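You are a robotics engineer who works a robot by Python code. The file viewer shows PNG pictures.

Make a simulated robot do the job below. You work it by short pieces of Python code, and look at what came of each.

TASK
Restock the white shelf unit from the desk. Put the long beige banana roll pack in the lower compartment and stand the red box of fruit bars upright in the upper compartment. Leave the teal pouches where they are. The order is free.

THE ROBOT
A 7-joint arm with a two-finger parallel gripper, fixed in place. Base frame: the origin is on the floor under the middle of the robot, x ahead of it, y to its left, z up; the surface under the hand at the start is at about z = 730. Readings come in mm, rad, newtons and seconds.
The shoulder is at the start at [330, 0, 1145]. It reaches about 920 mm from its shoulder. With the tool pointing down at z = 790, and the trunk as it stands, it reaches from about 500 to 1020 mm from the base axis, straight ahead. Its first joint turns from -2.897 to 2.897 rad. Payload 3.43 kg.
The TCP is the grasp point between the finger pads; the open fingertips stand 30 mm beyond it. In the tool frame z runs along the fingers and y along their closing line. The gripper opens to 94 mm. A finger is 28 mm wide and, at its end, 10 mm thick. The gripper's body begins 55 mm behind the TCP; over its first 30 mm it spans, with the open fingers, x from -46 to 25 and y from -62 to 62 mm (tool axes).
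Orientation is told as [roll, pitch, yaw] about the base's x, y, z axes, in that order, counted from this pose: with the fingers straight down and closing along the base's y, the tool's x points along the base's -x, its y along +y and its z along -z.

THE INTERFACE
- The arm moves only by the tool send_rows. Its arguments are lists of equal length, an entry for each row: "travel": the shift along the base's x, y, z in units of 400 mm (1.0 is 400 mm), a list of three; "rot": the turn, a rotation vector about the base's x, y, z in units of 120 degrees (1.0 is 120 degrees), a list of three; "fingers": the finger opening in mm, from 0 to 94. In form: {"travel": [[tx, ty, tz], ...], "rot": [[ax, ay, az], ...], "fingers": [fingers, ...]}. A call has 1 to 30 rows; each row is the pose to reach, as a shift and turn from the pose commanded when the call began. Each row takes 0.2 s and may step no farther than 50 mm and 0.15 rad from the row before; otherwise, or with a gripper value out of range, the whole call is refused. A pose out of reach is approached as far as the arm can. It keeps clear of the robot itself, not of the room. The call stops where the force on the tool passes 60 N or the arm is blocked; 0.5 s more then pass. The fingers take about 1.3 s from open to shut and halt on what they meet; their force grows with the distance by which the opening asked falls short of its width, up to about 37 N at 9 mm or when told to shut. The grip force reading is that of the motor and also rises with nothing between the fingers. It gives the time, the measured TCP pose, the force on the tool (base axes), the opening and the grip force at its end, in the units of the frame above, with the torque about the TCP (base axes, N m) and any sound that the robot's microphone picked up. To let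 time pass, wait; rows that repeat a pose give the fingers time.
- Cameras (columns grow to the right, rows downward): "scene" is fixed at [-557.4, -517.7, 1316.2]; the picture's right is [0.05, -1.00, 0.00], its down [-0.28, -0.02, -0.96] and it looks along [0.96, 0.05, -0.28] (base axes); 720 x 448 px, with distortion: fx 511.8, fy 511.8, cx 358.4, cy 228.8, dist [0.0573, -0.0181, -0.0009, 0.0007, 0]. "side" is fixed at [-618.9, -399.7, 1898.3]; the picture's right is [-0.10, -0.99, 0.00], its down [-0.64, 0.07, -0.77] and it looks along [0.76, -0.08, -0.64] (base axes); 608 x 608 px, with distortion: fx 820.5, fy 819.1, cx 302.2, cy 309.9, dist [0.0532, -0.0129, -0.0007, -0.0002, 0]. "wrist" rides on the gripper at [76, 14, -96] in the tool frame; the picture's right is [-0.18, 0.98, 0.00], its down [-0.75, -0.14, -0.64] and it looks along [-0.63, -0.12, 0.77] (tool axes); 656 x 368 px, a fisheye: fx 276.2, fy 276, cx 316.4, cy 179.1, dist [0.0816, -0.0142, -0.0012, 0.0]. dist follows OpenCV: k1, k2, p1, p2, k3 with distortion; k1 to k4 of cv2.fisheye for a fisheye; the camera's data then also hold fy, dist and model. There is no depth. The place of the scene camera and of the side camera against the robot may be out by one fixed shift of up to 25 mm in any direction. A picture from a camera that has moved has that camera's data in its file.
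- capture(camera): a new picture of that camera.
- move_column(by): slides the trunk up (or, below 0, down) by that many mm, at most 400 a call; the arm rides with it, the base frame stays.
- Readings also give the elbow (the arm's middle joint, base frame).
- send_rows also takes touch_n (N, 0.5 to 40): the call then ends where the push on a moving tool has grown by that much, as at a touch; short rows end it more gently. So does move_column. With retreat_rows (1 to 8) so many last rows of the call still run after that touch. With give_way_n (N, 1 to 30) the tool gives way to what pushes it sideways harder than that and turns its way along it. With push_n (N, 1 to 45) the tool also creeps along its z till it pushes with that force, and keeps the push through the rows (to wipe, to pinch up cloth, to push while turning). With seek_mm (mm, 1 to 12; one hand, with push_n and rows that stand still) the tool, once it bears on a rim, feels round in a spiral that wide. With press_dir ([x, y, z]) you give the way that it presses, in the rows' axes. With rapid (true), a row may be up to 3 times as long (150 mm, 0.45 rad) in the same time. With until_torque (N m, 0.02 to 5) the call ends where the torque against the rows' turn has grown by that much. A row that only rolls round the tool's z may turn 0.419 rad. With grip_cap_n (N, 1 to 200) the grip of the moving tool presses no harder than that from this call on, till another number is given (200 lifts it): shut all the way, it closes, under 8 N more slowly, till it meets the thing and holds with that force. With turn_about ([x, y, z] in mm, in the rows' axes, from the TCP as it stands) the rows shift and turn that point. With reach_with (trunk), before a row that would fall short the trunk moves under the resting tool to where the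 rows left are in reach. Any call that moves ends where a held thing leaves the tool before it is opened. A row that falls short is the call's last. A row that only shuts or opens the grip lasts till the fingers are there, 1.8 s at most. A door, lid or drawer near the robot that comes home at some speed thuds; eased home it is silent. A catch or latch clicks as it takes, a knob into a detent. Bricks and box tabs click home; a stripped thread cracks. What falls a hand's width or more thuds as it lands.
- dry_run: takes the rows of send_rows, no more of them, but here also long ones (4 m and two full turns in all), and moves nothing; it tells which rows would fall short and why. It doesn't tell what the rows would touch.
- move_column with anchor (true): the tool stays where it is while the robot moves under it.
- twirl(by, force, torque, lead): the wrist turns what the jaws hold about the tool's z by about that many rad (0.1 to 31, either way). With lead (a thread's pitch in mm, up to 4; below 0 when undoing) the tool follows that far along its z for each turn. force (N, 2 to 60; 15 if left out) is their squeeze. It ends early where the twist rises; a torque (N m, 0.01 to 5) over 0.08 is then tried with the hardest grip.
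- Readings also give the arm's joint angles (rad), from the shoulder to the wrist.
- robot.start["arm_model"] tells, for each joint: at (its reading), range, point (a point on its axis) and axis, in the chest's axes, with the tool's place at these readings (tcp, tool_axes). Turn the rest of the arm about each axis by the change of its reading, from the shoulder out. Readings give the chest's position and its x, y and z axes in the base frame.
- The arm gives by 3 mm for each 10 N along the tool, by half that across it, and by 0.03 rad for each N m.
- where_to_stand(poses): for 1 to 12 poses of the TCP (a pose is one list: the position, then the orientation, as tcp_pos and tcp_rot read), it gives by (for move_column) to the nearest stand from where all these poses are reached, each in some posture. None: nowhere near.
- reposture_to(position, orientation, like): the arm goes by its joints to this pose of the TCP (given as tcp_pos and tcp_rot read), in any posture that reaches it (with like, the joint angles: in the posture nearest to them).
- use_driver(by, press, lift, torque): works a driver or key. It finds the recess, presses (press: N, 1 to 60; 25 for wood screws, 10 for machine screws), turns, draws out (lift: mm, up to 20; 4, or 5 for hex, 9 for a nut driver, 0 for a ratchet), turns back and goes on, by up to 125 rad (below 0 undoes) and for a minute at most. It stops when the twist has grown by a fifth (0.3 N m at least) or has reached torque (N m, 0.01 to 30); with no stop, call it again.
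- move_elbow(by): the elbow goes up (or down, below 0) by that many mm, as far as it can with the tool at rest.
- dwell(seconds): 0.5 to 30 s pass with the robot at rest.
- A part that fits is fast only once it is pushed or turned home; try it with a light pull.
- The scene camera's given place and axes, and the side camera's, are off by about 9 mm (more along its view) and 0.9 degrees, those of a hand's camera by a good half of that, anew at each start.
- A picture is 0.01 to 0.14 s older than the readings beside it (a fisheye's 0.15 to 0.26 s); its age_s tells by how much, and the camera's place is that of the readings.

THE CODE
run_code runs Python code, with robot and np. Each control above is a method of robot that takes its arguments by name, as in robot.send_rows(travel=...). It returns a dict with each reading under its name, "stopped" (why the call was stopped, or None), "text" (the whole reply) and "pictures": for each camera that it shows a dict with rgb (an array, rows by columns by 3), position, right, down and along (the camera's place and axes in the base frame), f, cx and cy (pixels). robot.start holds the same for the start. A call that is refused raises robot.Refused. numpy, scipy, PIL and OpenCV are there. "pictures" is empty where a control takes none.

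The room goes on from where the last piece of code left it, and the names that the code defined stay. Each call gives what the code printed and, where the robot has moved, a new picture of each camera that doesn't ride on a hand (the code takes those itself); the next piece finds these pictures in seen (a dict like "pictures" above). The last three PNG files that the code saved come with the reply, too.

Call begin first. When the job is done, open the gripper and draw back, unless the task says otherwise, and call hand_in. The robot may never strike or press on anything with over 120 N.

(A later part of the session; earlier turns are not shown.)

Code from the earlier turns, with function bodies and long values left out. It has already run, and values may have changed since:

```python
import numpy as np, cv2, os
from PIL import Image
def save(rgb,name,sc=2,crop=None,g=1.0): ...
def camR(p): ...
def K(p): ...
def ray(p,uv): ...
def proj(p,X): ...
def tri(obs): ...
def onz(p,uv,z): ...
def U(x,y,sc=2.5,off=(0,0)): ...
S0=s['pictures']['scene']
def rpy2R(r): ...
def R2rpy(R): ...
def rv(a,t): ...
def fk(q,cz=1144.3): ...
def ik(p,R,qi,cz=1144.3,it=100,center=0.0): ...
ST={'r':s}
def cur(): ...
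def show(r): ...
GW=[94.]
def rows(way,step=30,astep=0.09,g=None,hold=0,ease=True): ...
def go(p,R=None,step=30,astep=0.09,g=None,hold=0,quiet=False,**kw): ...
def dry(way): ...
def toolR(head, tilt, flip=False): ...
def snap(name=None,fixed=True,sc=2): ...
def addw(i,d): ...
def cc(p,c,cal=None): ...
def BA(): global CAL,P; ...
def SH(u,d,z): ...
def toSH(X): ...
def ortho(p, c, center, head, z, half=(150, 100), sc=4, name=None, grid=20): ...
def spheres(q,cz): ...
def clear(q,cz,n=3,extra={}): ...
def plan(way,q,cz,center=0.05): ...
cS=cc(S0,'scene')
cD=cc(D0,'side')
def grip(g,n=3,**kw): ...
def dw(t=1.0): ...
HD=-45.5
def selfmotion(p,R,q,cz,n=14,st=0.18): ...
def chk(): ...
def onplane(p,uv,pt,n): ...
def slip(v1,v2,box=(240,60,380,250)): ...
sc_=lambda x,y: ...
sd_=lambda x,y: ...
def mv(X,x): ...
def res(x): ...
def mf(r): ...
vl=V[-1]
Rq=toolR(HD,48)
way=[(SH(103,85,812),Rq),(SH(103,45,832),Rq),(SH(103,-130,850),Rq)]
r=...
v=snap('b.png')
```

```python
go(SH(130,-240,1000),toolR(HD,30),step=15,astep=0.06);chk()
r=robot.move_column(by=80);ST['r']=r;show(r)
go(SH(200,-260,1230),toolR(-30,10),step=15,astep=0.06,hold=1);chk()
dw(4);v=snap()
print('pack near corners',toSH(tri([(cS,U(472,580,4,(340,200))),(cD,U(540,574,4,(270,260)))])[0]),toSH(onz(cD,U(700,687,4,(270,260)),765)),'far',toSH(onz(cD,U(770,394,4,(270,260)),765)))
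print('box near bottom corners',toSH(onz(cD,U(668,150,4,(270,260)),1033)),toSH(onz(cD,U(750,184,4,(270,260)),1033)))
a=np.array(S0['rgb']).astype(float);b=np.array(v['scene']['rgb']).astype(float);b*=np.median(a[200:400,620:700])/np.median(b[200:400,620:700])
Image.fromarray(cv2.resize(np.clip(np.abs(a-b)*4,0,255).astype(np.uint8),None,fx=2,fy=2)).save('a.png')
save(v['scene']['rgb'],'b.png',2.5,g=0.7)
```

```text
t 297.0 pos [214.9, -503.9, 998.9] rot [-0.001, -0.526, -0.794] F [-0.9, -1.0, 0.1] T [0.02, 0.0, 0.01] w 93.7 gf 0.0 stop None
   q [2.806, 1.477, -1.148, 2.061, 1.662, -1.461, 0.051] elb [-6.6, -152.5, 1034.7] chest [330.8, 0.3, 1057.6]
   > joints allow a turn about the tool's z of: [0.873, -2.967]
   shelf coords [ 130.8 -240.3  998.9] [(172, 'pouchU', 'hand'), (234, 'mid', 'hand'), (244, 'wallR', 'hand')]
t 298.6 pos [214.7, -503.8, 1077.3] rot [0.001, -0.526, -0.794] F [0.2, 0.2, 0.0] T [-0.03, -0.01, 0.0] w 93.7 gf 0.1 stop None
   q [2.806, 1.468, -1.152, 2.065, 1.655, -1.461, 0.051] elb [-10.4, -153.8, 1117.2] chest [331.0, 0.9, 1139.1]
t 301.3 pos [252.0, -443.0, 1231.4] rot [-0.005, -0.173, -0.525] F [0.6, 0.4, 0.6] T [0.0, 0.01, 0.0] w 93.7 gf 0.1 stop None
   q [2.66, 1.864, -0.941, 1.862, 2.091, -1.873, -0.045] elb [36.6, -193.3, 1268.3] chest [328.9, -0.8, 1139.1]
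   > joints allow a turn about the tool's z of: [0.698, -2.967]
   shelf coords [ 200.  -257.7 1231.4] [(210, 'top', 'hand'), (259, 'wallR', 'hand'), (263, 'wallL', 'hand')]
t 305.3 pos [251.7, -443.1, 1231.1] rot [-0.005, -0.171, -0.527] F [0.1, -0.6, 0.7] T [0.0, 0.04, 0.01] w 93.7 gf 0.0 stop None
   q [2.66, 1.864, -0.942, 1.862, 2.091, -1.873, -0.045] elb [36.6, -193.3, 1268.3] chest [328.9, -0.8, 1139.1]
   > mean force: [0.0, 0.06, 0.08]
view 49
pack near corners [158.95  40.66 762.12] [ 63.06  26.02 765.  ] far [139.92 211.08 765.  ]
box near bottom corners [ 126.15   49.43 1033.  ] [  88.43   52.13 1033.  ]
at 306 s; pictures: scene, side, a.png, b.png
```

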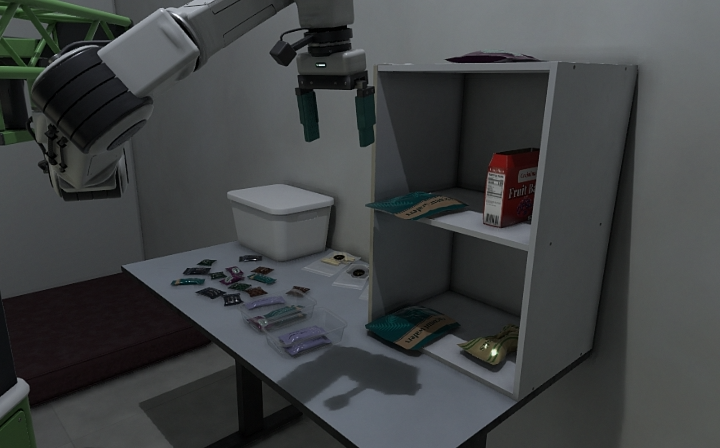

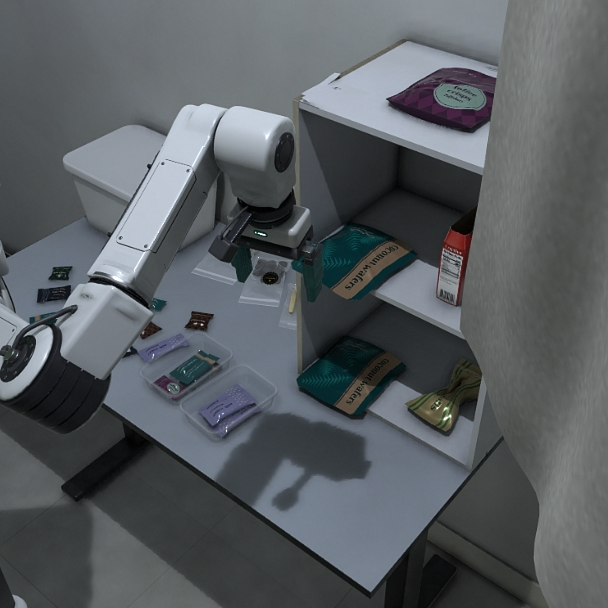

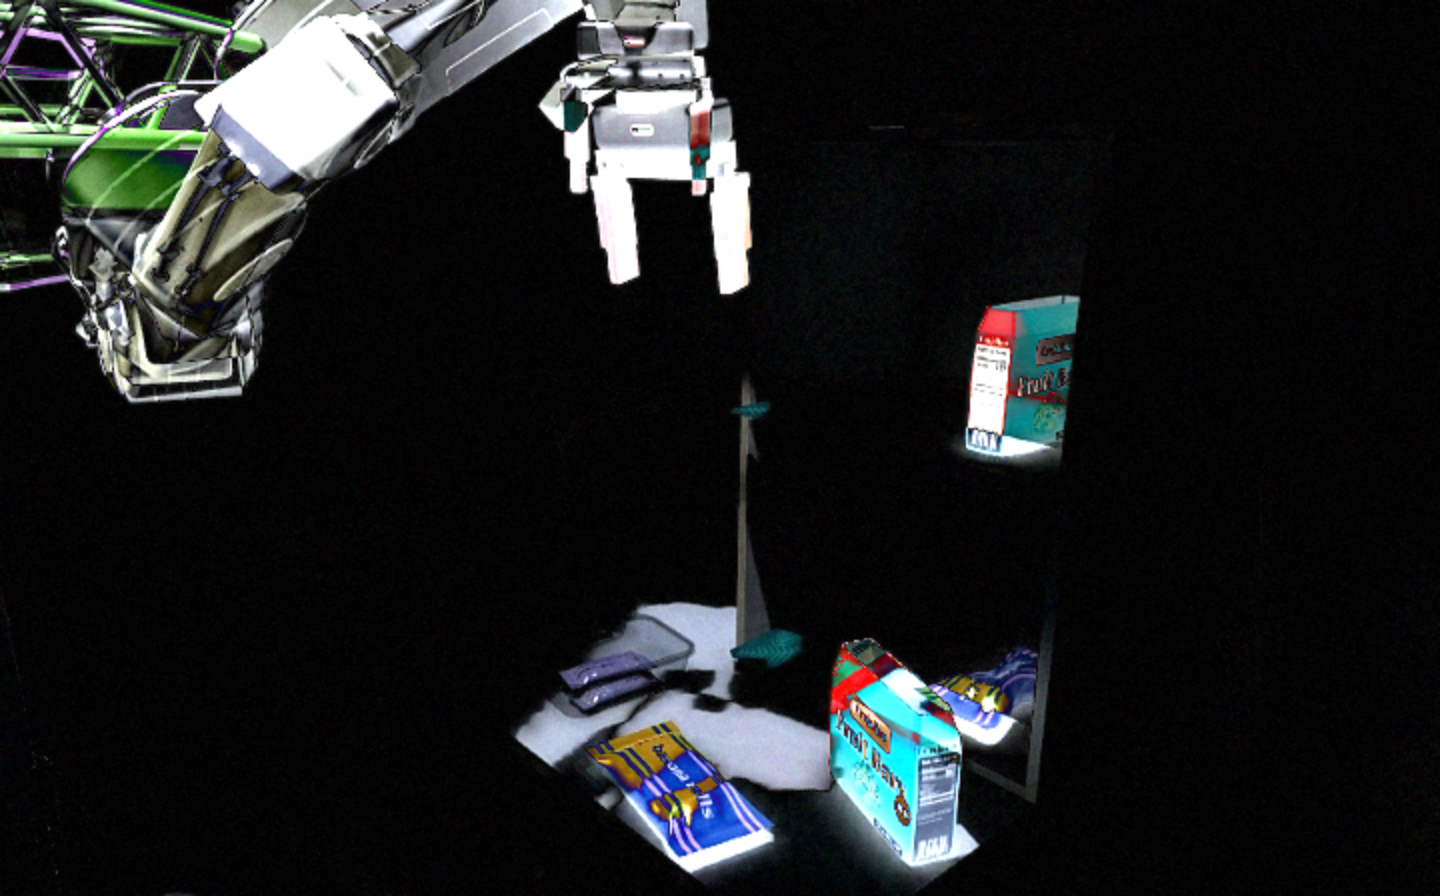

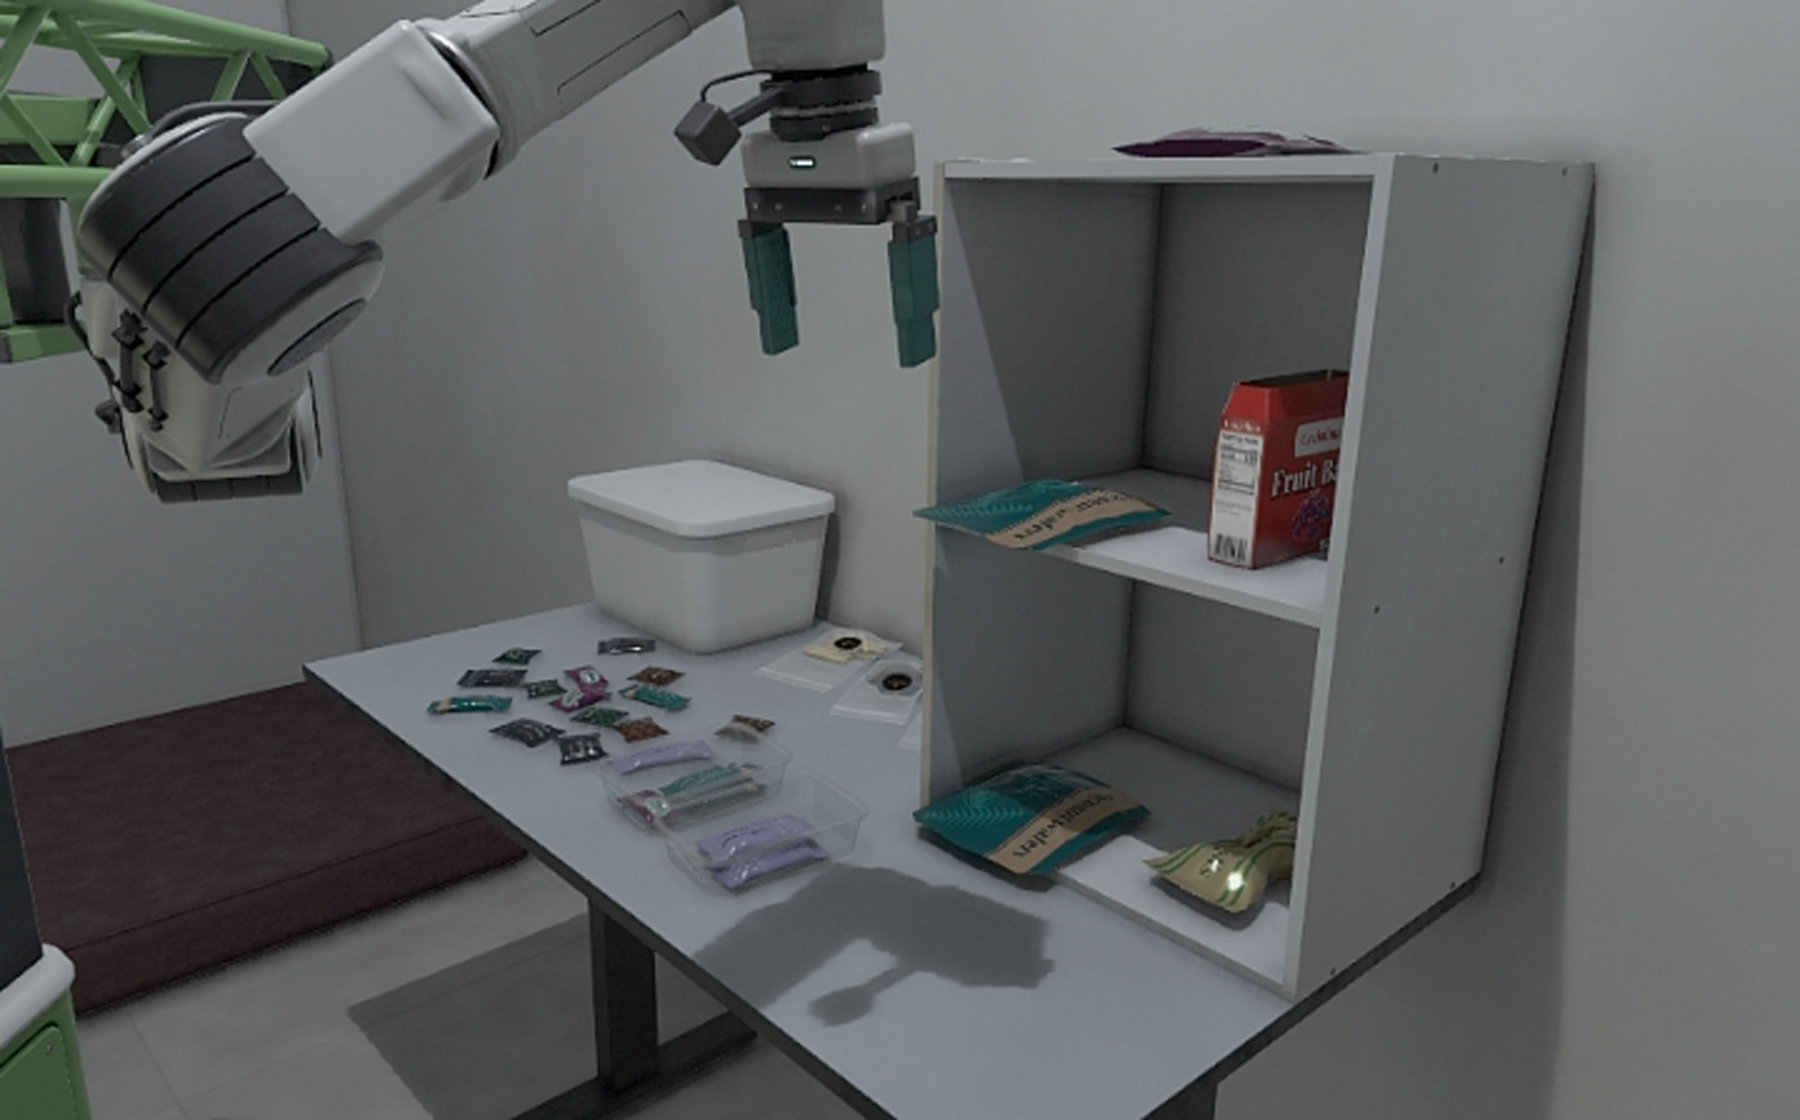

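Request:
hand_in()

```text
Handed in.
```

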